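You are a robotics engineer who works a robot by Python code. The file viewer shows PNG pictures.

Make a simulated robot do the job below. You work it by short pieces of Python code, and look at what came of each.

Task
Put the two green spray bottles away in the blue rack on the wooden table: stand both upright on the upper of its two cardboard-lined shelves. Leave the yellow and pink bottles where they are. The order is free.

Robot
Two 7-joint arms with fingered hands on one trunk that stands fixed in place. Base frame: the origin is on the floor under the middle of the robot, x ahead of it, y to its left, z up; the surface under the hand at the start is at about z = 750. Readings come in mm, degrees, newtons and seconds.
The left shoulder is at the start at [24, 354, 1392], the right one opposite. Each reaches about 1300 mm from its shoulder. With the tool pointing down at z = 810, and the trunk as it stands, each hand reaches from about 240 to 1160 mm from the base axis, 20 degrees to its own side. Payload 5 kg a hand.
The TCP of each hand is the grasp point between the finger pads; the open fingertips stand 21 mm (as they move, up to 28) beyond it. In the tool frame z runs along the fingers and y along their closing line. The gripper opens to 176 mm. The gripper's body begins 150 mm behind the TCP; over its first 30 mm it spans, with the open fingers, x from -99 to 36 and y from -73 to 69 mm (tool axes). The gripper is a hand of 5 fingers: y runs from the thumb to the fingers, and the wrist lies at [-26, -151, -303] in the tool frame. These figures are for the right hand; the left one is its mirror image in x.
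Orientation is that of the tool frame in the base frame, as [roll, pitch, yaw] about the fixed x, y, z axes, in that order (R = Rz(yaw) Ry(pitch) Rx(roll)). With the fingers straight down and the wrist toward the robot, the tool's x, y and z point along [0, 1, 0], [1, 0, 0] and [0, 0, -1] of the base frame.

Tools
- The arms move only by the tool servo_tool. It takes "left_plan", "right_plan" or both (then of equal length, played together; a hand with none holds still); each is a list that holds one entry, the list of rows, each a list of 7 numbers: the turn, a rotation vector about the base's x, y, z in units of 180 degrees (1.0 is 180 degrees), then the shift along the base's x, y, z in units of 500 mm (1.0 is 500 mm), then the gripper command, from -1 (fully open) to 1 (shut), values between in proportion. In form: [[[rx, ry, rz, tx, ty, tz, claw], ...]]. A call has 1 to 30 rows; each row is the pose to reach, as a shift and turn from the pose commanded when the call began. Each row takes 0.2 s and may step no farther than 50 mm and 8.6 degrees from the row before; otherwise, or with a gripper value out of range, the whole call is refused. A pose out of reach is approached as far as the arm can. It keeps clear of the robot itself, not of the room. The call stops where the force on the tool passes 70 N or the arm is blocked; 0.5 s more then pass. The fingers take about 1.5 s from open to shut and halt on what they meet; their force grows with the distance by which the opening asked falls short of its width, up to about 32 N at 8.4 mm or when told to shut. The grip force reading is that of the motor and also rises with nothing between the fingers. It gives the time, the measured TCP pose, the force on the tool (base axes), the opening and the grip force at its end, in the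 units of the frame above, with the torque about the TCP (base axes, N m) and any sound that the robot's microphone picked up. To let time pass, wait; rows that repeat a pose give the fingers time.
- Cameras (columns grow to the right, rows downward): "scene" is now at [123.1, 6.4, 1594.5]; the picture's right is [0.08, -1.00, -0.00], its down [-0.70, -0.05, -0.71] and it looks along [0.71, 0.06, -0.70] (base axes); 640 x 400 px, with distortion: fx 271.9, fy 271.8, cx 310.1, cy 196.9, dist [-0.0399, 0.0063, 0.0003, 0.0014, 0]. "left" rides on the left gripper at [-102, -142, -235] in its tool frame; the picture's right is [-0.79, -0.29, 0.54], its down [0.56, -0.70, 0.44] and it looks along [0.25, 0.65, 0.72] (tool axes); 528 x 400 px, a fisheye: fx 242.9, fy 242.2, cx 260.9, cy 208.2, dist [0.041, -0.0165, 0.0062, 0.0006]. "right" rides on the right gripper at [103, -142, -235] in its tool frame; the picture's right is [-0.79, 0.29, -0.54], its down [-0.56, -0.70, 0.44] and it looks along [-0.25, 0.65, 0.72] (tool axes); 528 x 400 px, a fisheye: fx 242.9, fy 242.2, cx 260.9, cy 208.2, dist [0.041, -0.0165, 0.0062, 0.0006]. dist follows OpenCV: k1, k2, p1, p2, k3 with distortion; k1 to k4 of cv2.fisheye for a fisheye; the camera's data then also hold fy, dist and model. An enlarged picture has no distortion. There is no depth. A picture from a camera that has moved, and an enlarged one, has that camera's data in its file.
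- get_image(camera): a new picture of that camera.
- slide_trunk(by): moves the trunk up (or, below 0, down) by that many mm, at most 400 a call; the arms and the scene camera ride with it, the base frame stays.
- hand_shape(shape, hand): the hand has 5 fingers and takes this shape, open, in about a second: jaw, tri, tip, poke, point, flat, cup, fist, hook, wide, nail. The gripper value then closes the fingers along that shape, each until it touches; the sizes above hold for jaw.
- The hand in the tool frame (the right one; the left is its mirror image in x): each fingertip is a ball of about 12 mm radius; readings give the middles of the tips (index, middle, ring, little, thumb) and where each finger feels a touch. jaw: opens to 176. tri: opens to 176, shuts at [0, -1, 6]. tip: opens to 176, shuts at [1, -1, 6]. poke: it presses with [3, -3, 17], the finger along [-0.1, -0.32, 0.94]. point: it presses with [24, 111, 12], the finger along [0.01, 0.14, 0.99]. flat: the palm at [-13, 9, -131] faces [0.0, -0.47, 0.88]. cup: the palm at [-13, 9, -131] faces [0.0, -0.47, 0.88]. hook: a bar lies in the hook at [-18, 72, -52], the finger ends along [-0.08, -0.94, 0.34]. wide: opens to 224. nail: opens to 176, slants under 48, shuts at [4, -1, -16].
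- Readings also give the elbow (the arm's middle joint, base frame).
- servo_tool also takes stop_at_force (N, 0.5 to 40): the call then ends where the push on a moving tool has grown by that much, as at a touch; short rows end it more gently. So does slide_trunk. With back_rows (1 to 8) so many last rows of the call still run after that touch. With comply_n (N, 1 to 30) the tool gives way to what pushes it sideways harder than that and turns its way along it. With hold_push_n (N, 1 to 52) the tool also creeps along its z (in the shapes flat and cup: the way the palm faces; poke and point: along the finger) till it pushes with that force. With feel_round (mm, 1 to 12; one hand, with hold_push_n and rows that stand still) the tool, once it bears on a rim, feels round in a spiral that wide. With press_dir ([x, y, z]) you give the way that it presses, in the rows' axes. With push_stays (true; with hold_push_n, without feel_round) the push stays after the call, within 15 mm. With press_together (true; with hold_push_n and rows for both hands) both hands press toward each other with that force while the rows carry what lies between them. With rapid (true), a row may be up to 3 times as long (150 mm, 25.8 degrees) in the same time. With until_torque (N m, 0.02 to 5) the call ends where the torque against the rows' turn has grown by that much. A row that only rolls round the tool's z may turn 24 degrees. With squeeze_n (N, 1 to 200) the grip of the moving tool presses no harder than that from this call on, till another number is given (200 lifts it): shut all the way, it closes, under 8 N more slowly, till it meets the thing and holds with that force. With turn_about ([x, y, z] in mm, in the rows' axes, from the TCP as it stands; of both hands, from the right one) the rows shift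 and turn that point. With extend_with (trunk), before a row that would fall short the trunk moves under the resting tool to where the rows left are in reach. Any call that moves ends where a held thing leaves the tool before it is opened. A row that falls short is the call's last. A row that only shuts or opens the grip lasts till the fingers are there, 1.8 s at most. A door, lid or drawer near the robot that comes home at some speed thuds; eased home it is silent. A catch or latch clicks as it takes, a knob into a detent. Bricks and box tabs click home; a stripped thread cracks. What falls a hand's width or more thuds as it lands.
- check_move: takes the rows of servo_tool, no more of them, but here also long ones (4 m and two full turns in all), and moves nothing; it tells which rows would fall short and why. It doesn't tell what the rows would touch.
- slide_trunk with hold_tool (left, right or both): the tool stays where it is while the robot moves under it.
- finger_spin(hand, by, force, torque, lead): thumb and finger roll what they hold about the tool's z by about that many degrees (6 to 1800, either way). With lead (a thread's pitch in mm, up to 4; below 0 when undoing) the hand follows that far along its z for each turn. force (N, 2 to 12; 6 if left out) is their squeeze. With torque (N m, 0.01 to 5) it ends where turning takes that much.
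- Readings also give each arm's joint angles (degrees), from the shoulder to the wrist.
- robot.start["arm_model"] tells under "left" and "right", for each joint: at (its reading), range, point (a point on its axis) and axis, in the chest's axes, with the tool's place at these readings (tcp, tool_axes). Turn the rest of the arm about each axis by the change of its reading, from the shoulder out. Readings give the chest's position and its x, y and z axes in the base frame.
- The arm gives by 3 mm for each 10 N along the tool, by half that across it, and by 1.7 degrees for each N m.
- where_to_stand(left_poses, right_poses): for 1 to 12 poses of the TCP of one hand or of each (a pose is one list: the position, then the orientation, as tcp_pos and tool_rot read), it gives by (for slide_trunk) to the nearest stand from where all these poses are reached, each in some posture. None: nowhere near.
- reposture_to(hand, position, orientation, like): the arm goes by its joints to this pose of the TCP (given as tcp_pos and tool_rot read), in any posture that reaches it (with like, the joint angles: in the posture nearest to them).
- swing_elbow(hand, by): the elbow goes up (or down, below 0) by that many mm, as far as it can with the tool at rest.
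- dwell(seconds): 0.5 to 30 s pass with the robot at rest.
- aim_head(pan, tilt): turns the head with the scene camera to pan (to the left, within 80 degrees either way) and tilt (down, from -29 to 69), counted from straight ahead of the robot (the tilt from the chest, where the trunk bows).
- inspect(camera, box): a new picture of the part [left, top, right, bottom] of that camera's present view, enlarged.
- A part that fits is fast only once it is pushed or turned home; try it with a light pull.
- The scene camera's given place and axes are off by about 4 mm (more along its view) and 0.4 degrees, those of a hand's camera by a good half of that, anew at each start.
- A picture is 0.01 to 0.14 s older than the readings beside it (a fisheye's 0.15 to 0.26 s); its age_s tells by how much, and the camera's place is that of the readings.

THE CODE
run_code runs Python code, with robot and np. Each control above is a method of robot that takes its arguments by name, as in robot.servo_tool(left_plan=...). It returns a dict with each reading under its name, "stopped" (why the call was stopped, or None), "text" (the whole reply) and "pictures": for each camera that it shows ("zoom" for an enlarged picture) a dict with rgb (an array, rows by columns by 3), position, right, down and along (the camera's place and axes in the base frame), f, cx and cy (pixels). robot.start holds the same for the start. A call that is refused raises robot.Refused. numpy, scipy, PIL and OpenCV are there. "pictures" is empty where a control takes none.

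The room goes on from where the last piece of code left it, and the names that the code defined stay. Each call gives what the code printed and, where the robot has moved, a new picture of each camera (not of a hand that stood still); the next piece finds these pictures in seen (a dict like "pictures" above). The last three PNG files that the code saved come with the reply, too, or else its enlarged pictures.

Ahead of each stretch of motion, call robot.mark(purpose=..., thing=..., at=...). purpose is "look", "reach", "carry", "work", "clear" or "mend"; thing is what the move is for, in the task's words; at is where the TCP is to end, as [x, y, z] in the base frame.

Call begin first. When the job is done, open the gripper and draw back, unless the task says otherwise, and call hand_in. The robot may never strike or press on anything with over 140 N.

Request:
begin()

```text
The code runs in /workdir/runs/start0.
time_s: 0.0
left_tcp_pos: [741.6, 188.1, 1340.4]
left_tool_rot: [-179.9, -0.2, 90.0]
left_contact_force: [0.3, -0.2, 0.0]
left_torque: [-0.03, 0.05, 0.0]
left_width: 175.5
left_finger_force: 0.1
left_shape: jaw
left_fingertips: [[-10.7, 99.7, 5.4], [18.6, 100.6, 7.1], [48.3, 101.3, -0.4], [74.9, 98.7, -32.1], [-0.7, -100.7, 3.5]]
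left_joint angles: [92.6, 33.1, -59.6, 109.1, 63.6, -106.6, 63.9]
left_elbow: [459.0, 600.0, 1422.8]
right_tcp_pos: [641.1, -391.1, 1363.2]
right_tool_rot: [-179.9, 0.1, 89.9]
right_contact_force: [0.5, 0.7, -0.7]
right_torque: [0.0, 0.03, 0.0]
right_width: 175.1
right_finger_force: 0.0
right_shape: jaw
right_fingertips: [[11.1, 100.0, 5.2], [-18.6, 100.1, 7.0], [-48.1, 100.4, -0.2], [-74.8, 98.3, -32.6], [0.6, -100.2, 4.2]]
right_joint angles: [83.3, 54.4, -40.7, 122.4, -106.7, 110.8, -126.1]
right_elbow: [336.7, -744.0, 1377.6]
trunk travel left (down, up): [-550.0, 251.0]
chest position: [24.9, 1.3, 1390.4]
chest axes: [[0.9995, -0.0002, -0.0318], [0.0002, 1.0, 0.0], [0.0318, 0.0, 0.9995]]
head pan, tilt: [4.5, 43.7]
at 0 s; pictures: scene, right, left
```

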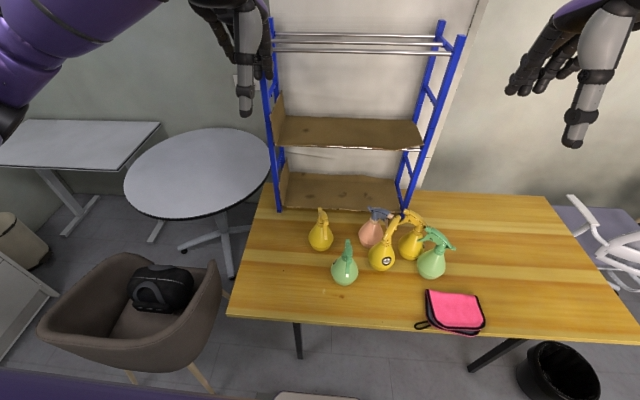

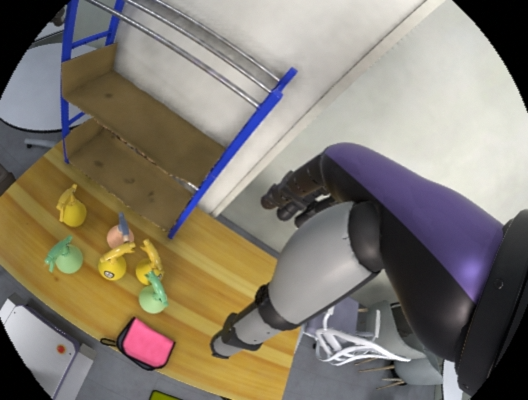

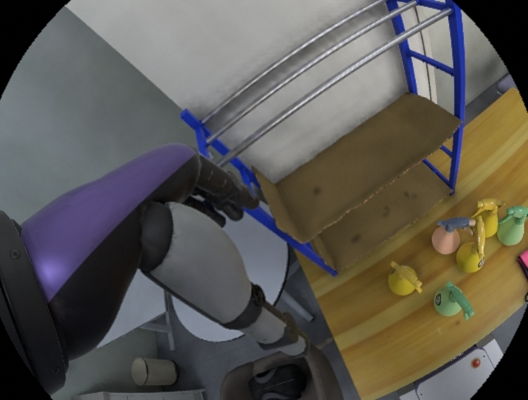

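```python
import json
s=robot.start
for k,v in s.items():
    if k not in('pictures','text'): print(k,v)
for k,p in s['pictures'].items():
    print(k,{a:b for a,b in p.items() if a!='rgb'})
z1=robot.inspect(camera='scene',box=[295,190,475,300])
z2=robot.inspect(camera='scene',box=[240,0,490,230])
print(z1['text'])
print({a:b for a,b in z1['pictures']['zoom'].items() if a!='rgb'}, z1['pictures']['zoom']['rgb'].shape)
```

```text
stopped None
time_s 0.0
left_tcp_pos [741.6, 188.1, 1340.4]
left_tool_rot [-179.9, -0.2, 90.0]
left_contact_force [0.3, -0.2, 0.0]
left_torque [-0.03, 0.05, 0.0]
left_width 175.5
left_finger_force 0.1
left_shape jaw
left_fingertips [[-10.7, 99.7, 5.4], [18.6, 100.6, 7.1], [48.3, 101.3, -0.4], [74.9, 98.7, -32.1], [-0.7, -100.7, 3.5]]
left_joint angles [92.6, 33.1, -59.6, 109.1, 63.6, -106.6, 63.9]
left_elbow [459.0, 600.0, 1422.8]
right_tcp_pos [641.1, -391.1, 1363.2]
right_tool_rot [-179.9, 0.1, 89.9]
right_contact_force [0.5, 0.7, -0.7]
right_torque [0.0, 0.03, 0.0]
right_width 175.1
right_finger_force 0.0
right_shape jaw
right_fingertips [[11.1, 100.0, 5.2], [-18.6, 100.1, 7.0], [-48.1, 100.4, -0.2], [-74.8, 98.3, -32.6], [0.6, -100.2, 4.2]]
right_joint angles [83.3, 54.4, -40.7, 122.4, -106.7, 110.8, -126.1]
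right_elbow [336.7, -744.0, 1377.6]
trunk travel left (down, up) [-550.0, 251.0]
chest position [24.9, 1.3, 1390.4]
chest axes [[0.9995, -0.0002, -0.0318], [0.0002, 1.0, 0.0], [0.0318, 0.0, 0.9995]]
head pan, tilt [4.5, 43.7]
arm_model {'left': {'at': [92.59, 33.11, -59.59, 109.05, 63.6, -106.59, 63.88], 'range': [[-66.0, 170.0], [-23.0, 147.0], [-147.0, 147.0], [2.0, 144.0], [-164.0, 164.0], [-115.0, 115.0], [-172.0, 172.0]], 'point': [[-0.2, 268.4, 0.1], [-0.2, 354.1, 0.1], [125.0, 435.9, 7.6], [433.4, 600.2, 44.7], [488.8, 483.6, 124.7], [533.6, 213.7, 277.6], [568.7, 213.8, 235.2]], 'axis': [[0.0, -1.0, 0.0], [-0.0597, 0.0, 0.9982], [-0.8362, -0.5462, -0.05], [0.3274, -0.424, -0.8444], [-0.143, 0.8612, -0.4878], [-0.691, -0.4397, -0.5737], [-0.6382, -0.0015, 0.7699]], 'slides': [False, False, False, False, False, False, False], 'tcp': [698.2, 188.0, -17.8], 'tool_axes': [[-0.0005, 1.0, 0.0015], [0.9989, 0.0004, 0.0464], [0.0464, 0.0015, -0.9989]]}, 'right': {'at': [83.32, 54.38, -40.68, 122.44, -106.7, 110.79, -126.13], 'range': [[-66.0, 170.0], [-23.0, 147.0], [-147.0, 147.0], [2.0, 144.0], [-164.0, 164.0], [-115.0, 115.0], [-172.0, 172.0]], 'point': [[-0.2, -268.4, 0.1], [-0.2, -354.1, 0.1], [86.6, -475.9, -8.8], [311.3, -746.0, -3.8], [370.5, -652.2, 100.1], [433.0, -415.2, 295.3], [468.0, -415.3, 252.9]], 'axis': [[0.0, -1.0, 0.0], [-0.1019, 0.0, -0.9948], [0.5794, -0.8129, -0.0593], [-0.5469, -0.4417, 0.7112], [0.1993, 0.7564, 0.623], [-0.6217, 0.5891, -0.5163], [0.6374, -0.0026, -0.7705]], 'slides': [False, False, False, False, False, False, False], 'tcp': [597.3, -389.8, -0.3], 'tool_axes': [[0.0011, 1.0, -0.0024], [0.999, -0.001, 0.0454], [0.0454, -0.0024, -0.999]]}}
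scene {'position': array([ 123.1,    6.4, 1594.5]), 'right': array([ 0.078 , -0.997 , -0.0011]), 'down': array([-0.6993, -0.0539, -0.7128]), 'along': array([ 0.7105,  0.0564, -0.7014]), 'f': 271.9, 'cx': 310.1, 'cy': 196.9, 'fy': 271.8, 'dist': array([-0.0399,  0.0063,  0.0003,  0.0014,  0.    ]), 'model': 'radial', 'age_s': 0.03}
right {'position': array([ 500.6, -286.4, 1598.7]), 'right': array([ 0.286 , -0.7889,  0.5439]), 'down': array([-0.7029, -0.5585, -0.4404]), 'along': array([ 0.6512, -0.2564, -0.7143]), 'f': 242.9, 'cx': 260.9, 'cy': 208.2, 'fy': 242.2, 'dist': array([ 0.041 , -0.0165,  0.0062,  0.0006]), 'model': 'fisheye', 'age_s': 0.202}
left {'position': array([ 598.6,   84.2, 1574.5]), 'right': array([-0.2863, -0.7905, -0.5414]), 'down': array([-0.7026,  0.5575, -0.4423]), 'along': array([ 0.6515,  0.2537, -0.715 ]), 'f': 242.9, 'cx': 260.9, 'cy': 208.2, 'fy': 242.2, 'dist': array([ 0.041 , -0.0165,  0.0062,  0.0006]), 'model': 'fisheye', 'age_s': 0.236}
3.50 times; it has an f, cx and cy of its own
{'position': array([ 123.1,    6.4, 1594.5]), 'right': array([ 0.078 , -0.997 , -0.0011]), 'down': array([-0.6993, -0.0539, -0.7128]), 'along': array([ 0.7105,  0.0564, -0.7014]), 'f': 951.5, 'cx': 53.3, 'cy': 27.0, 'age_s': 0.03} (397, 640, 3)
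at 0 s; pictures: 002_zoom.png, 003_zoom.png
```

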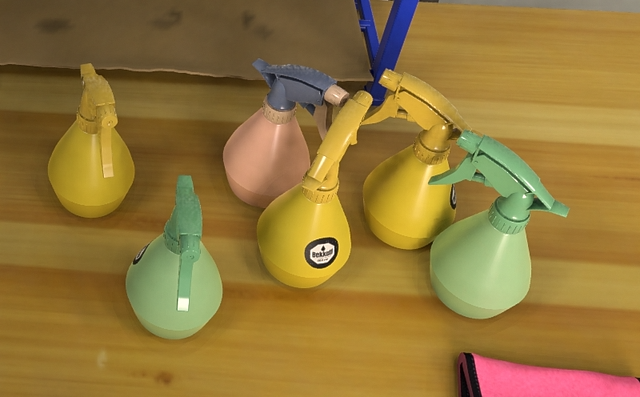

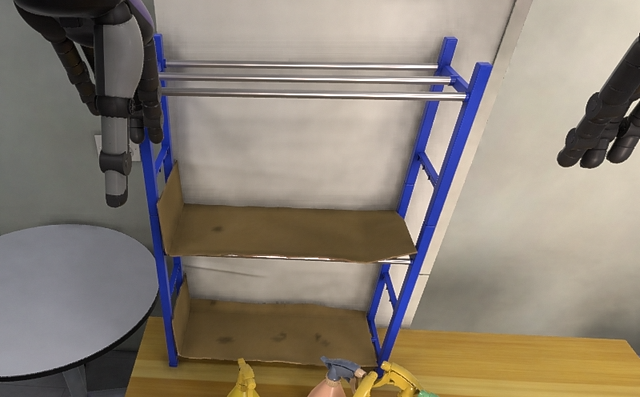

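```python
import cv2
from PIL import Image
Z={}
def zoom(name,cam,box):
    r=robot.inspect(camera=cam,box=box); p=r['pictures']['zoom']; Z[name]=p
    Image.fromarray(p['rgb']).save(name+'.png')
    print(name,r['text'],p['rgb'].shape,{a:(np.round(b,3).tolist() if not isinstance(b,str) else b) for a,b in p.items() if a!='rgb'})
    return p
Z['s1']=z1['pictures']['zoom'];Z['s2']=z2['pictures']['zoom']
zoom('r1','right',[35,175,195,325])
zoom('l1','left',[378,185,528,330])
zoom('s3','scene',[320,230,380,295])
```

```text
r1 1.89 times; it has an f, cx and cy of its own (528, 528, 3) {'position': [500.6, -286.4, 1598.7], 'right': [0.286, -0.789, 0.544], 'down': [-0.703, -0.558, -0.44], 'along': [0.651, -0.256, -0.714], 'f': 458.9, 'cx': 655.8, 'cy': 137.3, 'age_s': 0.202}
l1 0.94 times; it has an f, cx and cy of its own (528, 528, 3) {'position': [598.6, 84.2, 1574.5], 'right': [-0.286, -0.79, -0.541], 'down': [-0.703, 0.558, -0.442], 'along': [0.652, 0.254, -0.715], 'f': 229.4, 'cx': 35.9, 'cy': 35.9, 'age_s': 0.236}
s3 6.05 times; it has an f, cx and cy of its own (397, 640, 3) {'position': [123.1, 6.4, 1594.5], 'right': [0.078, -0.997, -0.001], 'down': [-0.699, -0.054, -0.713], 'along': [0.71, 0.056, -0.701], 'f': 1643.8, 'cx': 77.5, 'cy': -200.3, 'age_s': 0.03}
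at 0 s; pictures: r1.png, l1.png, s3.png
```

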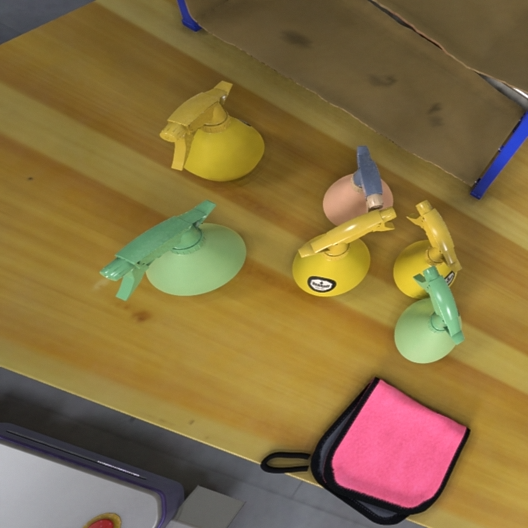

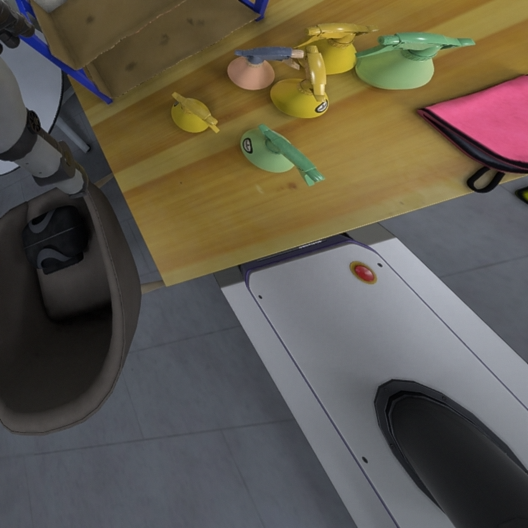

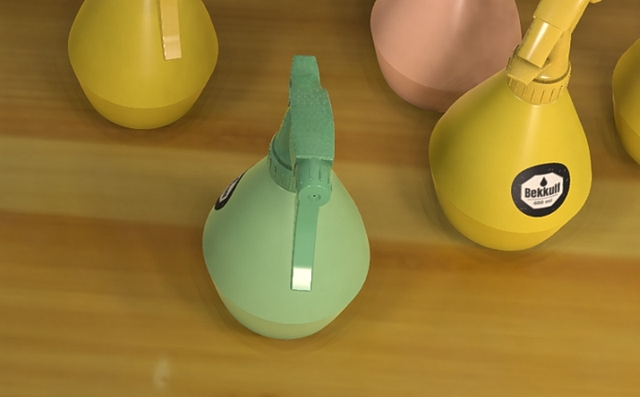

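```python
zoom('s4','scene',[400,215,470,285])
zoom('r2','right',[130,262,175,320])
zoom('r3','right',[42,230,92,280])
```

```text
s4 5.56 times; it has an f, cx and cy of its own (397, 640, 3) {'position': [123.1, 6.4, 1594.5], 'right': [0.078, -0.997, -0.001], 'down': [-0.699, -0.054, -0.713], 'along': [0.71, 0.056, -0.701], 'f': 1512.6, 'cx': -382.0, 'cy': -101.0, 'age_s': 0.03}
r2 6.98 times; it has an f, cx and cy of its own (528, 528, 3) {'position': [500.6, -286.4, 1598.7], 'right': [0.286, -0.789, 0.544], 'down': [-0.703, -0.558, -0.44], 'along': [0.651, -0.256, -0.714], 'f': 1695.8, 'cx': 1120.5, 'cy': -397.1, 'age_s': 0.202}
r3 4.95 times; it has an f, cx and cy of its own (528, 528, 3) {'position': [500.6, -286.4, 1598.7], 'right': [0.286, -0.789, 0.544], 'down': [-0.703, -0.558, -0.44], 'along': [0.651, -0.256, -0.714], 'f': 1202.2, 'cx': 1511.3, 'cy': -48.2, 'age_s': 0.202}
at 0 s; pictures: s4.png, r2.png, r3.png
```

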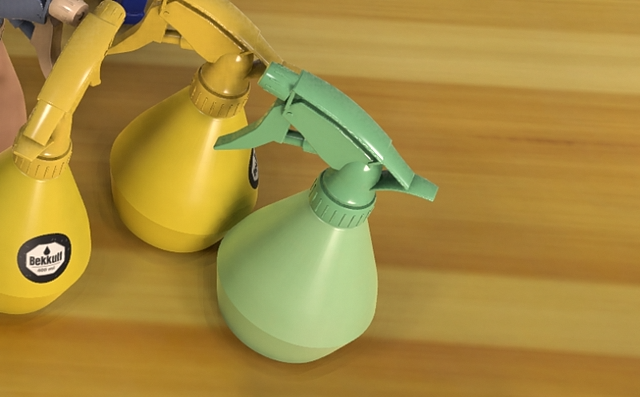

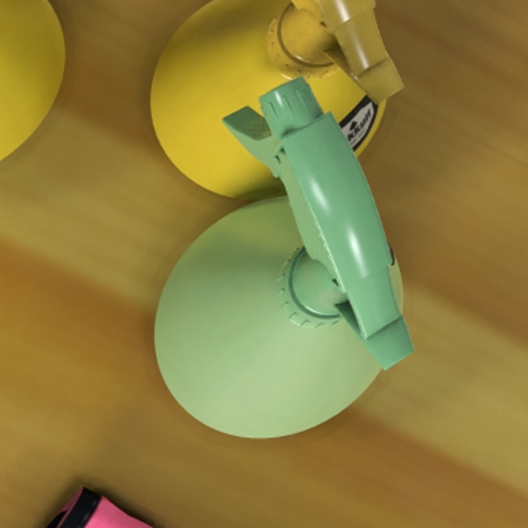

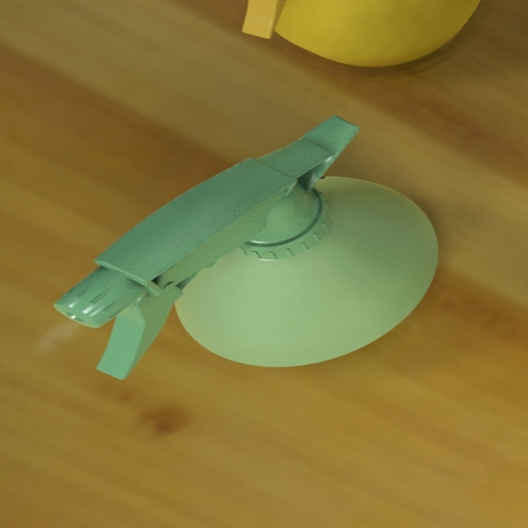

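```python
zoom('l2','left',[428,275,482,325])
zoom('l3','left',[245,80,470,280])
zoom('r4','right',[50,30,250,245])
```

```text
l2 3.99 times; it has an f, cx and cy of its own (528, 528, 3) {'position': [598.6, 84.2, 1574.5], 'right': [-0.286, -0.79, -0.541], 'down': [-0.703, 0.558, -0.442], 'along': [0.652, 0.254, -0.715], 'f': 968.1, 'cx': -801.2, 'cy': -248.7, 'age_s': 0.236}
l3 1.62 times; it has an f, cx and cy of its own (528, 528, 3) {'position': [598.6, 84.2, 1574.5], 'right': [-0.286, -0.79, -0.541], 'down': [-0.703, 0.558, -0.442], 'along': [0.652, 0.254, -0.715], 'f': 392.7, 'cx': 27.9, 'cy': 338.8, 'age_s': 0.236}
r4 1.49 times; it has an f, cx and cy of its own (528, 528, 3) {'position': [500.6, -286.4, 1598.7], 'right': [0.286, -0.789, 0.544], 'down': [-0.703, -0.558, -0.44], 'along': [0.651, -0.256, -0.714], 'f': 361.3, 'cx': 540.8, 'cy': 455.3, 'age_s': 0.202}
at 0 s; pictures: l2.png, l3.png, r4.png
```

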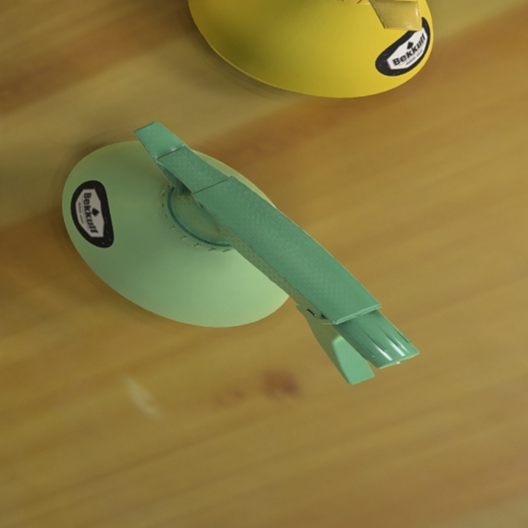

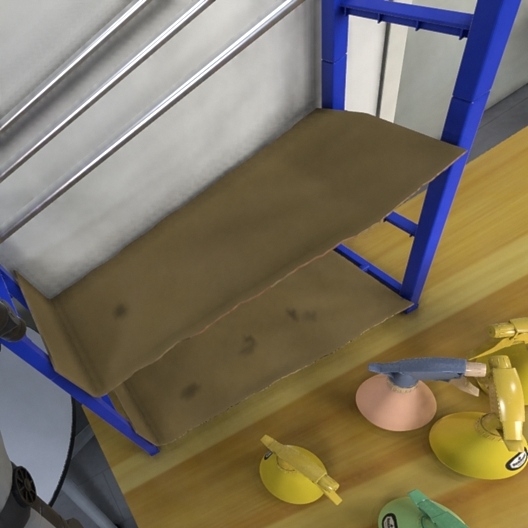

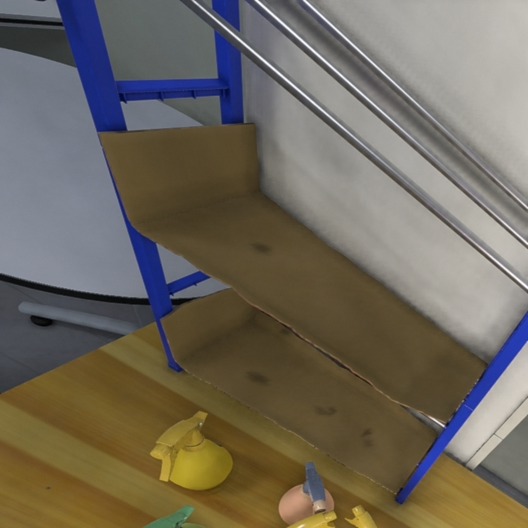

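```python
def ray(p,uv):
    u,v=uv
    if 'dist' in p and p.get('model')=='fisheye':
        K=np.array([[p['f'],0,p['cx']],[0,p['fy'],p['cy']],[0,0,1]])
        x,y=cv2.fisheye.undistortPoints(np.array([[[u,v]]],float),K,np.array(p['dist'],float))[0,0]
    elif 'dist' in p:
        K=np.array([[p['f'],0,p['cx']],[0,p['fy'],p['cy']],[0,0,1]])
        x,y=cv2.undistortPoints(np.array([[[u,v]]],float),K,np.array(p['dist'],float))[0,0]
    else:
        x,y=(u-p['cx'])/p['f'],(v-p['cy'])/p['f']
    d=x*np.array(p['right'])+y*np.array(p['down'])+np.array(p['along'])
    return np.array(p['position'],float),d/np.linalg.norm(d)
def proj(p,X):
    X=np.atleast_2d(np.array(X,float))-p['position']
    c=np.stack([X@p['right'],X@p['down'],X@p['along']],1)
    if 'dist' in p:
        K=np.array([[p['f'],0,p['cx']],[0,p['fy'],p['cy']],[0,0,1]])
        if p['model']=='fisheye':
            r=np.hypot(c[:,0],c[:,1]);th=np.arctan2(r,c[:,2]);k=p['dist']
            td=th*(1+k[0]*th**2+k[1]*th**4+k[2]*th**6+k[3]*th**8)
            return np.stack([p['f']*td*c[:,0]/r+p['cx'],p['fy']*td*c[:,1]/r+p['cy']],1)
        return cv2.projectPoints(c,np.zeros(3),np.zeros(3),K,np.array(p['dist'],float))[0][:,0]
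    return np.stack([p['f']*c[:,0]/c[:,2]+p['cx'],p['f']*c[:,1]/c[:,2]+p['cy']],1)
def tri(obs):
    A=np.zeros((3,3));b=np.zeros(3);R=[]
    for n,uv in obs:
        o,d=ray(Z[n] if isinstance(n,str) else n,uv);M=np.eye(3)-np.outer(d,d);A+=M;b+=M@o;R.append((o,M))
    X=np.linalg.solve(A,b)
    return np.round(X,1),[round(float(np.linalg.norm(M@(X-o))),1) for o,M in R]
def onz(n,uv,z):
    o,d=ray(Z[n] if isinstance(n,str) else n,uv);return np.round(o+d*(z-o[2])/d[2],1)
P={'A tail':[('s3',(305,56)),('r3',(348,121)),('l2',(145,125))],
'A nozzle':[('s3',(315,196)),('r3',(74,314)),('l2',(398,358))],
'A trig':[('s3',(301,290)),('r3',(108,375)),('l2',(362,380))],
'A cover front top':[('s3',(315,157)),('r3',(120,272)),('l2',(357,314))],
'A collar':[('s3',(300,163)),('r3',(280,218)),('l2',(208,208))],
'B tail':[('s4',(436,194)),('r2',(400,361))],
'B nozzle':[('s4',(265,76)),('r2',(281,85))],
'B trig':[('s4',(215,145)),('r2',(234,112))],
'B collar':[('s4',(345,190)),('r2',(320,283))],
'FL foot':[('s2',(172,366)),('l3',(155,453)),('r4',(177,371))],
'FR foot':[('s1',(375,104)),('l3',(411,310)),('r4',(401,502))],
'shelf FR':[('s2',(417,251)),('l3',(466,151))],
'shelf BL':[('s2',(183,204)),('l3',(51,297)),('r4',(261,191))],
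'shelf FL':[('s2',(167,255)),('l3',(98,397)),('r4',(135,230))],
'shelf BR':[('s2',(394,211)),('l3',(318,108))],
'shelf spot':[('s2',(217,229)),('l3',(121,311)),('r4',(262,248))],
'low spot':[('s2',(223,334)),('l3',(190,391)),('r4',(258,377))],
'flap F':[('s2',(158,205)),('r4',(98,132))],
'flap B':[('s2',(176,160)),('r4',(255,124))],
'knot':[('s1',(164,377)),('r3',(166,420)),('l2',(280,383))],
}
for k,o in P.items(): print(k,*tri(o))
S0=robot.start['pictures']
for n in ['scene','left','right']: Z[n+'0']=S0[n]
print('FR top',tri([('s2',(482,63)),('right0',(293,70))]))
print('FL top',tri([('scene0',(262,30)),('left0',(200,125))]))
print('table corner',tri([('scene0',(227,313)),('l1',(165,286))]))
```

```text
A tail [645.4 -62.8 905.4] [7.6, 4.5, 3.4]
A nozzle [542.2 -62.5 937.9] [7.5, 4.8, 3.0]
A trig [533.7 -62.5 866.1] [7.3, 3.9, 3.6]
A cover front top [559.  -62.5 943. ] [7.0, 4.0, 3.3]
A collar [607.  -63.5 867.4] [7.8, 5.7, 2.5]
B tail [ 628.3 -392.8  908.6] [4.0, 4.0]
B nozzle [ 682.  -305.3  936.4] [5.4, 5.4]
B trig [ 685.4 -297.9  866.7] [5.1, 5.1]
B collar [ 643.6 -356.4  886. ] [3.9, 3.9]
FL foot [891.5 209.8 735.7] [7.0, 6.2, 1.7]
FR foot [ 894.7 -309.4  733.1] [7.2, 5.1, 3.3]
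shelf FR [ 881.3 -296.2 1108.8] [3.3, 3.3]
shelf BL [1087.8  185.  1087.8] [8.9, 3.3, 5.8]
shelf FL [ 874.1  187.6 1085.9] [7.3, 5.2, 2.4]
shelf BR [1099.3 -303.3 1074.3] [2.0, 2.0]
shelf spot [ 977.4   96.9 1088.9] [7.7, 3.4, 5.3]
low spot [938.9  79.9 808.6] [4.5, 5.8, 1.6]
flap F [ 864.8  188.1 1202.8] [7.6, 7.6]
flap B [1078.9  188.7 1192.1] [5.6, 5.6]
knot [532.4 -56.5 745.3] [7.3, 3.6, 3.9]
FR top (array([ 903.4, -298.2, 1445.7]), [27.4, 27.4])
FL top (array([1061.5,  218.6, 1381.5]), [11.2, 11.2])
table corner (array([447.5, 304.9, 742.9]), [9.6, 9.6])
at 0 s; pictures: none, as the robot has not moved
```

```python
zoom('s5','scene',[400,10,480,80])
zoom('s6','scene',[250,5,330,75])
zoom('r5','right',[235,50,315,130])
```

```text
s5 5.32 times; it has an f, cx and cy of its own (397, 640, 3) {'position': [123.1, 6.4, 1594.5], 'right': [0.078, -0.997, -0.001], 'down': [-0.699, -0.054, -0.713], 'along': [0.71, 0.056, -0.701], 'f': 1446.8, 'cx': -386.7, 'cy': 1025.7, 'age_s': 0.03}
s6 5.41 times; it has an f, cx and cy of its own (397, 640, 3) {'position': [123.1, 6.4, 1594.5], 'right': [0.078, -0.997, -0.001], 'down': [-0.699, -0.054, -0.713], 'along': [0.71, 0.056, -0.701], 'f': 1471.0, 'cx': 432.5, 'cy': 1061.8, 'age_s': 0.03}
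r5 5.05 times; it has an f, cx and cy of its own (528, 528, 3) {'position': [500.6, -286.4, 1598.7], 'right': [0.286, -0.789, 0.544], 'down': [-0.703, -0.558, -0.44], 'along': [0.651, -0.256, -0.714], 'f': 1226.6, 'cx': 179.4, 'cy': 937.0, 'age_s': 0.202}
at 0 s; pictures: s5.png, s6.png, r5.png
```

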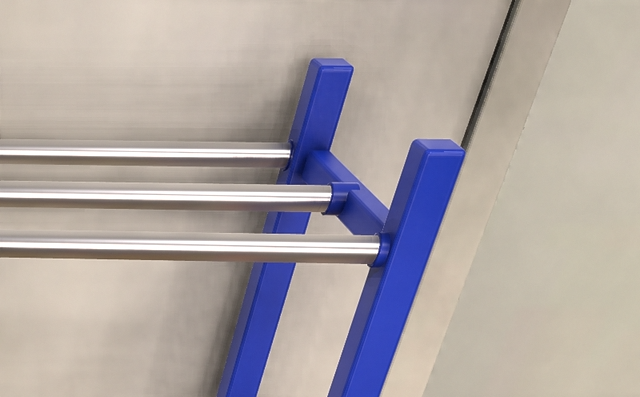

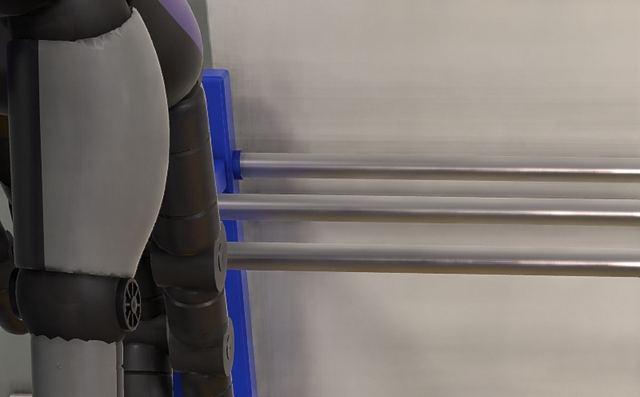

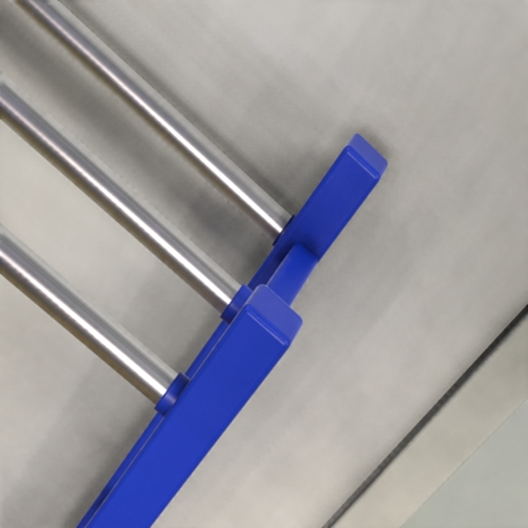

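```python
zoom('l4','left',[170,95,270,195])
zoom('s7','scene',[350,100,440,165])
zoom('s8','scene',[258,85,348,160])
```

```text
l4 4.63 times; it has an f, cx and cy of its own (528, 528, 3) {'position': [598.6, 84.2, 1574.5], 'right': [-0.286, -0.79, -0.541], 'down': [-0.703, 0.558, -0.442], 'along': [0.652, 0.254, -0.715], 'f': 1124.3, 'cx': 477.1, 'cy': 589.2, 'age_s': 0.236}
s7 5.99 times; it has an f, cx and cy of its own (397, 640, 3) {'position': [123.1, 6.4, 1594.5], 'right': [0.078, -0.997, -0.001], 'down': [-0.699, -0.054, -0.713], 'along': [0.71, 0.056, -0.701], 'f': 1628.6, 'cx': -193.5, 'cy': 588.3, 'age_s': 0.03}
s8 5.22 times; it has an f, cx and cy of its own (397, 640, 3) {'position': [123.1, 6.4, 1594.5], 'right': [0.078, -0.997, -0.001], 'down': [-0.699, -0.054, -0.713], 'along': [0.71, 0.056, -0.701], 'f': 1420.1, 'cx': 357.9, 'cy': 589.8, 'age_s': 0.03}
at 0 s; pictures: l4.png, s7.png, s8.png
```

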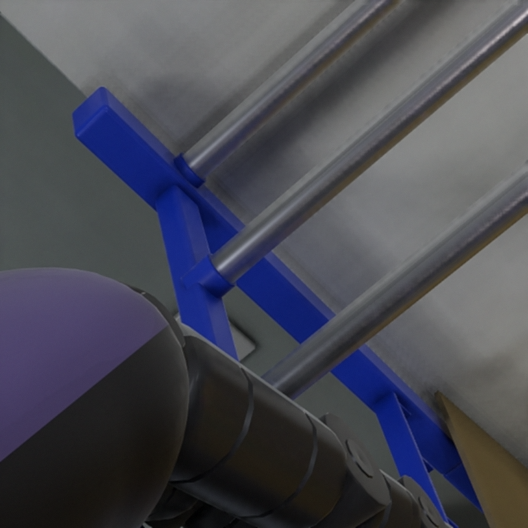

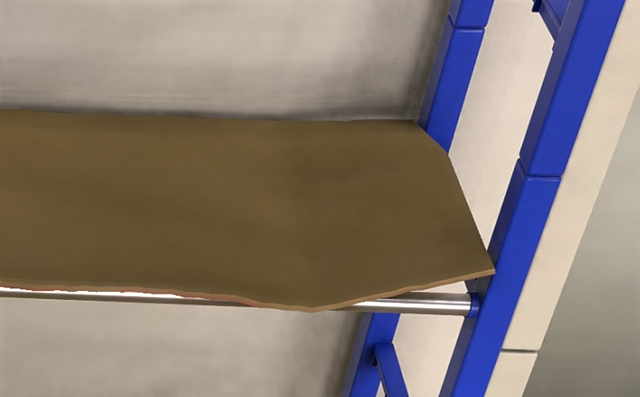

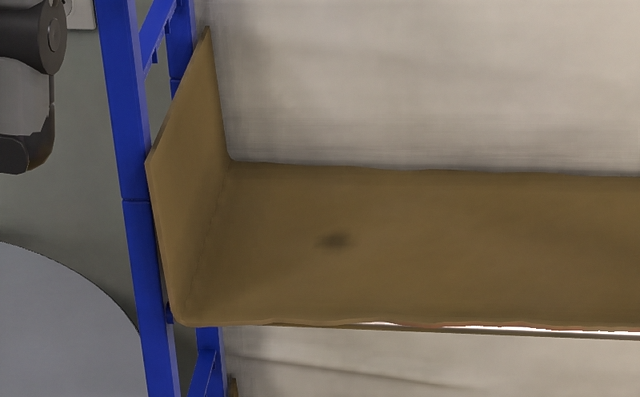

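```python
from scipy.optimize import least_squares
from scipy.spatial.transform import Rotation as Rot
P.update({'FR top':[('s5',(437,146)),('r5',(275,310))],
'BR top':[('s5',(332,63)),('r5',(367,154))],
'bar F R':[('s5',(378,249)),('r5',(166,399))],
'bar M R':[('s5',(330,198)),('r5',(231,307))],
'bar B R':[('s5',(289,156)),('r5',(281,230))],
'bar B L':[('s6',(241,165)),('l4',(193,166))],
'flap B':[('s8',(207,27)),('r4',(255,124)),('l4',(438,391))],
'flap F':[('s8',(146,161)),('r4',(98,132))],
'shelf FR':[('s7',(494,271)),('l3',(466,151))],
'shelf BR':[('s7',(416,121)),('l3',(318,108))],
'shelf spot':[('s8',(335,240)),('l3',(121,311)),('r4',(262,248))],
'seam FR':[('s7',(527,176)),('l3',(453,99))],
})
def camof(n): return n[0]
def adj(p,c):
    R=Rot.from_rotvec(np.radians(c[3:])).as_matrix()
    q=dict(p);q['position']=np.array(p['position'])+c[:3]
    for k in('right','down','along'):q[k]=R@np.array(p[k])
    return q
names=[k for k in P if k not in('shelf FL','shelf BL')]
X0=np.array([tri(P[k])[0] for k in names])
def res(x):
    C={'s':x[0:6],'r':x[6:12],'l':x[12:18]};X=x[18:].reshape(-1,3);r=[]
    for k,sg in(('s',1),('r',.6),('l',.6)):
        r+=list(C[k][:3]/(3*sg))+list(C[k][3:]/(.3*sg))
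    for k,Xk in zip(names,X):
        for n,uv in P[k]:
            p=adj(Z[n],C[n[0]]);o,d=ray(p,uv);e=(Xk-o)-d*((Xk-o)@d)
            r+=list(e/(1.5 if Z[n]['f']>900 else 3))
    r.append((X[names.index('knot')][2]-750)/5)
    return np.array(r)
sol=least_squares(res,np.r_[np.zeros(18),X0.ravel()],loss='soft_l1')
C0={'s':sol.x[0:6],'r':sol.x[6:12],'l':sol.x[12:18]}
print({k:np.round(v,2) for k,v in C0.items()})
ZA={n:adj(Z[n],C0[n[0]]) for n in Z}
def triA(obs): return tri([(ZA[n],uv) for n,uv in obs])
for k,o in P.items(): print(k,*triA(o))
```

```text
{'s': array([ 0.89,  5.7 ,  3.54,  0.12, -0.14,  0.14]), 'r': array([ 0.17, -0.58, -1.96,  0.01,  0.01,  0.1 ]), 'l': array([-0.5 , -0.42,  0.5 , -0.16, -0.01, -0.09])}
A tail [645.3 -61.1 910. ] [0.4, 0.4, 0.1]
A nozzle [542.8 -60.9 941.6] [0.8, 0.9, 0.6]
A trig [534.3 -60.9 870.2] [0.4, 0.3, 0.4]
A cover front top [559.4 -60.9 946.9] [0.2, 0.0, 0.2]
A collar [607.2 -61.9 872. ] [1.6, 1.6, 1.9]
B tail [ 630.6 -389.   910.4] [0.4, 0.4]
B nozzle [ 684.6 -301.7  937.2] [0.6, 0.6]
B trig [ 688.1 -294.2  867.2] [0.2, 0.2]
B collar [ 646.1 -352.8  887.4] [0.7, 0.7]
FL foot [890.3 210.7 740.5] [2.8, 1.9, 2.9]
FR foot [ 890.9 -304.9  743.9] [1.6, 2.5, 1.6]
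shelf FR [ 871.7 -285.1 1121.8] [0.1, 0.1]
shelf BL [1086.7  186.9 1090.3] [3.0, 3.7, 1.8]
shelf FL [ 873.7  189.4 1088. ] [1.4, 0.9, 1.8]
shelf BR [1077.1 -288.7 1096.1] [0.8, 0.8]
shelf spot [ 974.9   97.8 1093.4] [0.2, 0.8, 0.9]
low spot [936.6  81.2 814.6] [6.5, 2.9, 5.9]
flap F [ 870.8  196.6 1202.3] [0.6, 0.6]
flap B [1085.9  195.8 1190.5] [0.8, 0.6, 0.5]
knot [533.  -54.9 750.2] [0.3, 0.4, 0.4]
FR top [ 899.4 -299.1 1423.6] [0.7, 0.7]
BR top [1063.1 -296.2 1424.2] [0.4, 0.4]
bar F R [ 893.5 -287.  1381. ] [0.7, 0.7]
bar M R [ 977.2 -287.1 1380.9] [0.6, 0.6]
bar B R [1058.6 -286.1 1381.6] [0.6, 0.6]
bar B L [1077.9  200.6 1374.9] [0.1, 0.1]
seam FR [ 911.6 -301.6 1155.5] [0.6, 0.6]
at 0 s; pictures: none, as the robot has not moved
```

```python
def gmask(img):
    hsv=cv2.cvtColor(img,cv2.COLOR_RGB2HSV).astype(int)
    return ((hsv[...,0]>36)&(hsv[...,0]<90)&(hsv[...,1]>35)).astype(np.uint8)
# silhouette tangent points -> (height, radius) about an axis
def prof_pts(n,axis):
    p=ZA[n];m=gmask(p['rgb']);m=cv2.morphologyEx(m,cv2.MORPH_OPEN,np.ones((3,3)))
    cs,_=cv2.findContours(m,cv2.RETR_EXTERNAL,cv2.CHAIN_APPROX_NONE);c=max(cs,key=len)[:,0]
    return c
def maxr(n,axis,z):
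    # largest circle at height z about the axis that stays in the silhouette
    p=ZA[n];m=gmask(p['rgb']);m=cv2.morphologyEx(m,cv2.MORPH_CLOSE,np.ones((5,5)))
    c=max(cv2.findContours(m,cv2.RETR_EXTERNAL,cv2.CHAIN_APPROX_NONE)[0],key=len)[:,0]
    pts=np.array([onz(p,uv,z) for uv in c[::2]])
    return np.min(np.hypot(pts[:,0]-axis[0],pts[:,1]-axis[1]))
# circle fit for widest ring
for n,ax in(('r2',(650,-357)),('r3',(607,-61))):
    p=ZA[n];c=prof_pts(n,ax)
    for z in(775,785,795):
        pts=np.array([onz(p,uv,z) for uv in c])[:,:2]
        rr=np.hypot(*(pts-ax).T);sel=(rr>40)&(rr<56)
        f=least_squares(lambda x:np.hypot(*(pts[sel]-x[:2]).T)-x[2],[*ax,48],loss='cauchy',f_scale=.5)
        print(n,z,np.round(f.x,1))
for z in range(750,900,8): print(z-750,[round(maxr(n,ax,z),1) for n,ax in(('s4',(650.5,-356.7)),('r2',(650.5,-356.7)),('r3',(607,-61)))])
```

```text
r2 775 [ 652.5 -357.3   46.1]
r2 785 [ 650.6 -356.5   45.6]
r2 795 [ 648.8 -355.6   45. ]
r3 775 [607.  -58.3  44.9]
r3 785 [605.7 -61.   44.4]
r3 795 [605.4 -63.   44.9]
0 [np.float64(18.4), np.float64(40.3), np.float64(35.8)]
8 [np.float64(24.2), np.float64(41.5), np.float64(37.8)]
16 [np.float64(30.1), np.float64(42.6), np.float64(39.8)]
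24 [np.float64(35.5), np.float64(42.8), np.float64(41.9)]
32 [np.float64(36.4), np.float64(42.3), np.float64(40.8)]
40 [np.float64(34.8), np.float64(41.8), np.float64(38.8)]
48 [np.float64(32.7), np.float64(41.4), np.float64(36.6)]
56 [np.float64(30.8), np.float64(39.5), np.float64(34.4)]
64 [np.float64(29.5), np.float64(37.5), np.float64(32.3)]
72 [np.float64(29.4), np.float64(35.5), np.float64(30.3)]
80 [np.float64(28.4), np.float64(33.5), np.float64(28.4)]
88 [np.float64(25.0), np.float64(31.5), np.float64(26.7)]
96 [np.float64(21.6), np.float64(29.6), np.float64(24.6)]
104 [np.float64(18.4), np.float64(27.6), np.float64(22.6)]
112 [np.float64(15.5), np.float64(25.7), np.float64(20.9)]
120 [np.float64(14.7), np.float64(23.8), np.float64(19.3)]
128 [np.float64(14.5), np.float64(21.7), np.float64(18.0)]
136 [np.float64(12.5), np.float64(19.7), np.float64(17.0)]
144 [np.float64(11.5), np.float64(17.7), np.float64(16.4)]
at 0 s; pictures: none, as the robot has not moved
```

```python
A=np.array([606.,-61.]);B=np.array([650.5,-356.5])
prof=[(0,30),(15,39),(35,45),(60,40),(90,28),(118,16.5),(132,16.5),(150,11)]
def overlay(p,ax,z0=750,scale=2):
    im=cv2.resize(p['rgb'],None,fx=scale,fy=scale,interpolation=cv2.INTER_CUBIC)
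    t=np.linspace(0,2*np.pi,90)
    for h,r in prof:
        uv=(proj(p,np.c_[ax[0]+r*np.cos(t),ax[1]+r*np.sin(t),0*t+z0+h])+.5)*scale-.5
        for q in uv: cv2.circle(im,tuple(np.round(q).astype(int)),1,(255,0,0),-1)
    return im
Image.fromarray(overlay(ZA['s4'],B)).save('o1.png');Image.fromarray(overlay(ZA['s3'],A)).save('o2.png')
for k,o in {'Y1 collar':[('s1',(91,118)),('r1',(215,116))],'Y2 collar':[('s1',(321,183)),('r1',(338,247))],'Y3 collar':[('s4',(221,85)),('r2',(307,35))],'pink collar':[('s1',(280,107)),('r1',(362,180))],'Y3 tail':[('s4',(278,66)),('r2',(388,98))],
 'cloth c1':[('s1',(462,353)),('r1',(377,378))]}.items(): print(k,*triA(o))
for uv in[(227,313),(420,329),(639,341),(543,196),(425,290),(477,296),(486,327),(435,328)]: print(uv,onz(ZA['scene0'],uv,750))
```

```text
Y1 collar [744.   28.  866.5] [2.4, 2.4]
Y2 collar [ 673.1 -191.7  873.8] [0.5, 0.5]
Y3 collar [ 720.3 -299.8  883.8] [0.0, 0.0]
pink collar [ 761.5 -159.5  878.8] [1.4, 1.4]
Y3 tail [ 711.5 -330.8  908.3] [7.6, 7.6]
cloth c1 [ 572.8 -331.7  760.5] [1.2, 1.2]
(227, 313) [448.8 302.4 750. ]
(420, 329) [ 447.2 -290.   750. ]
(639, 341) [ 451.7 -939.7  750. ]
(543, 196) [1075.8 -975.   750. ]
(425, 290) [ 575.8 -331.6  750. ]
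(477, 296) [ 565.9 -498.9  750. ]
(486, 327) [ 466.1 -492.3  750. ]
(435, 328) [ 453.2 -335.9  750. ]
at 0 s; pictures: o1.png, o2.png
```

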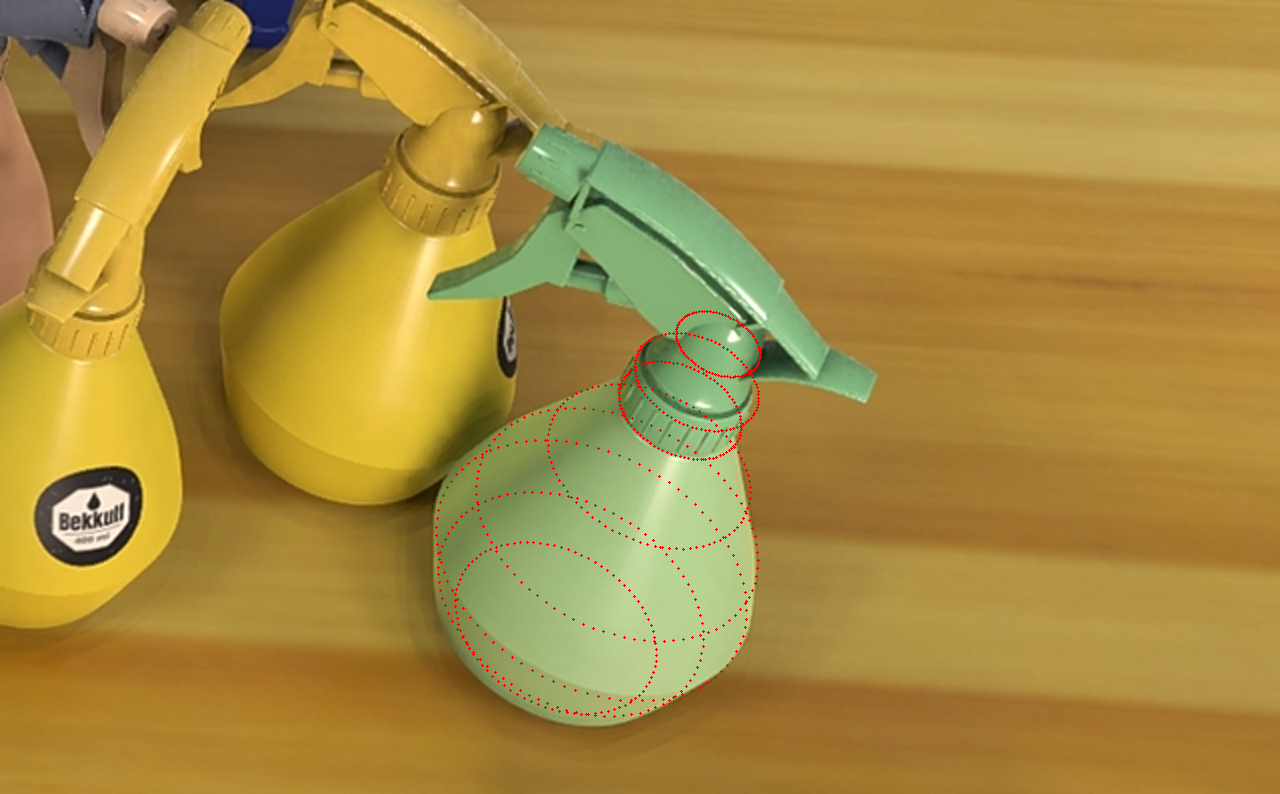

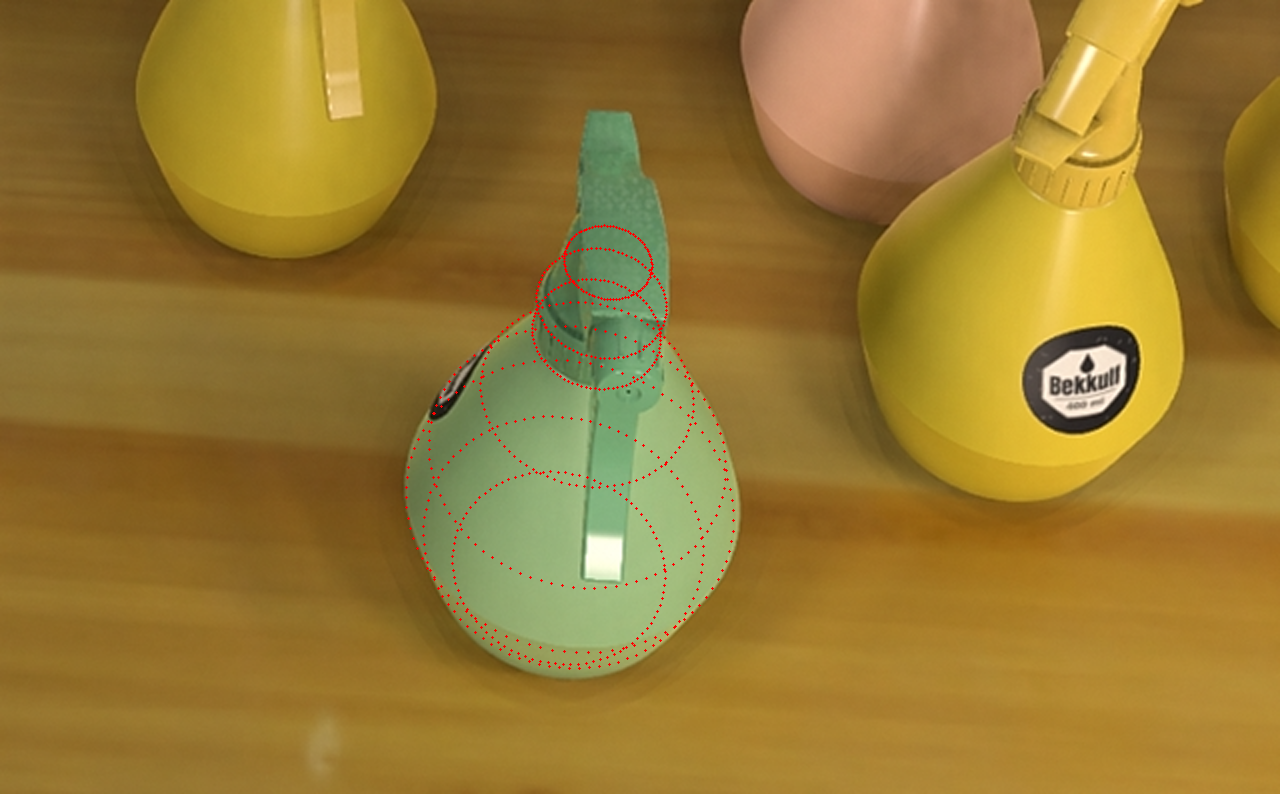

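```python
zoom('sh1','scene',[480,0,640,160])
zoom('sh2','scene',[160,0,300,130])
zoom('rh','right',[190,120,450,380])
```

```text
sh1 2.32 times; it has an f, cx and cy of its own (397, 640, 3) {'position': [123.1, 6.4, 1594.5], 'right': [0.078, -0.997, -0.001], 'down': [-0.699, -0.054, -0.713], 'along': [0.71, 0.056, -0.701], 'f': 630.7, 'cx': -173.2, 'cy': 483.7, 'age_s': 0.03}
sh2 2.91 times; it has an f, cx and cy of its own (397, 640, 3) {'position': [123.1, 6.4, 1594.5], 'right': [0.078, -0.997, -0.001], 'down': [-0.699, -0.054, -0.713], 'along': [0.71, 0.056, -0.701], 'f': 790.2, 'cx': 560.7, 'cy': 591.8, 'age_s': 0.03}
rh 1.38 times; it has an f, cx and cy of its own (528, 528, 3) {'position': [500.6, -286.4, 1598.7], 'right': [0.286, -0.789, 0.544], 'down': [-0.703, -0.558, -0.44], 'along': [0.651, -0.256, -0.714], 'f': 336.3, 'cx': 121.3, 'cy': 158.9, 'age_s': 0.202}
at 0 s; pictures: sh1.png, sh2.png, rh.png
```

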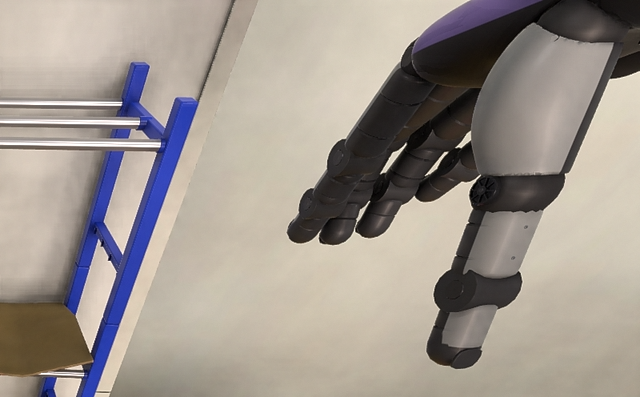

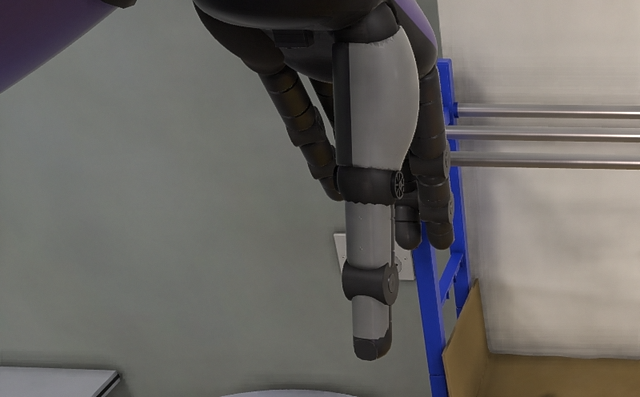

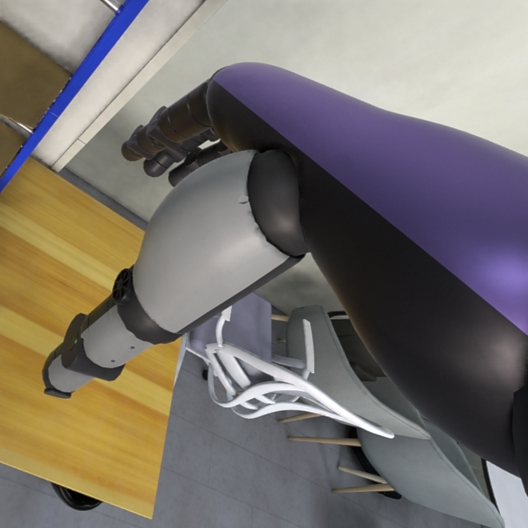

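```python
for n in Z:
    if n not in ZA: ZA[n]=adj(Z[n],C0[n[0]])
def RM(rpy): return Rot.from_euler('xyz',rpy,degrees=True).as_matrix()
Rr=RM(s['right_tool_rot']);pr=np.array(s['right_tcp_pos'])
for k,o in {'th tip':[('sh1',(453,350)),('rh',(58,380))],'th IP disc':[('sh1',(455,290)),('rh',(74,330))],'th MCP disc':[('sh1',(483,191)),('rh',(122,286))],'th base':[('sh1',(530,25)),('rh',(255,152))],'ix MCP':[('sh1',(412,55)),('rh',(212,100))],'ix PIP':[('sh1',(335,155)),('rh',(160,112))],'ix DIP':[('sh1',(305,200)),('rh',(138,130))],'ix tip':[('sh1',(301,230)),('rh',(131,151))]}.items():
    X,e=triA(o);print(k,np.round(Rr.T@(X-pr)),e)
AM=s['arm_model'];CP=np.array(s['chest position']);CA=np.array(s['chest axes']).T
def fk(h,q,cp=None):
    cp=CP if cp is None else cp
    m=AM[h];R=np.eye(3);t=np.zeros(3);pts=[]
    for i in range(7):
        a=np.array(m['axis'][i]);p=np.array(m['point'][i]);pts.append(R@p+t)
        Ri=Rot.from_rotvec(a/np.linalg.norm(a)*np.radians(q[i]-m['at'][i])).as_matrix()
        t=R@(p-Ri@p)+t;R=R@Ri
    T=R@np.array(m['tcp'])+t;Rt=R@np.array(m['tool_axes']).T
    return CA@T+cp,CA@Rt,np.array([CA@p+cp for p in pts])
for h in('left','right'):
    T,Rt,pts=fk(h,AM[h]['at']);print(T,np.round(Rt,3),np.round(pts))
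```

```text
th tip [   3. -110.    4.] [1.5, 1.5]
th IP disc [ 17. -90. -30.] [1.7, 1.7]
th MCP disc [ 27. -77. -89.] [0.6, 0.6]
th base [  29.  -34. -167.] [0.6, 0.6]
ix MCP [  34.   35. -137.] [6.0, 6.0]
ix PIP [ 25.  87. -61.] [1.1, 1.1]
ix DIP [ 23.  99. -20.] [0.3, 0.3]
ix tip [12. 97.  7.] [1.1, 1.1]
[ 722.22246  189.16036 1350.40614] [[-0.     1.     0.015]
 [ 1.     0.     0.001]
 [ 0.002  0.015 -1.   ]] [[  25.  270. 1391.]
 [  25.  355. 1391.]
 [ 150.  437. 1394.]
 [ 460.  601. 1421.]
 [ 518.  485. 1499.]
 [ 567.  215. 1651.]
 [ 601.  215. 1607.]]
[ 621.81385 -388.61946 1371.10601] [[ 0.001  1.     0.014]
 [ 1.    -0.001 -0.002]
 [-0.002  0.014 -1.   ]] [[  25. -267. 1391.]
 [  25. -353. 1391.]
 [ 111. -475. 1379.]
 [ 336. -745. 1377.]
 [ 398. -651. 1479.]
 [ 467. -414. 1672.]
 [ 501. -414. 1628.]]
at 0 s; pictures: none, as the robot has not moved
```

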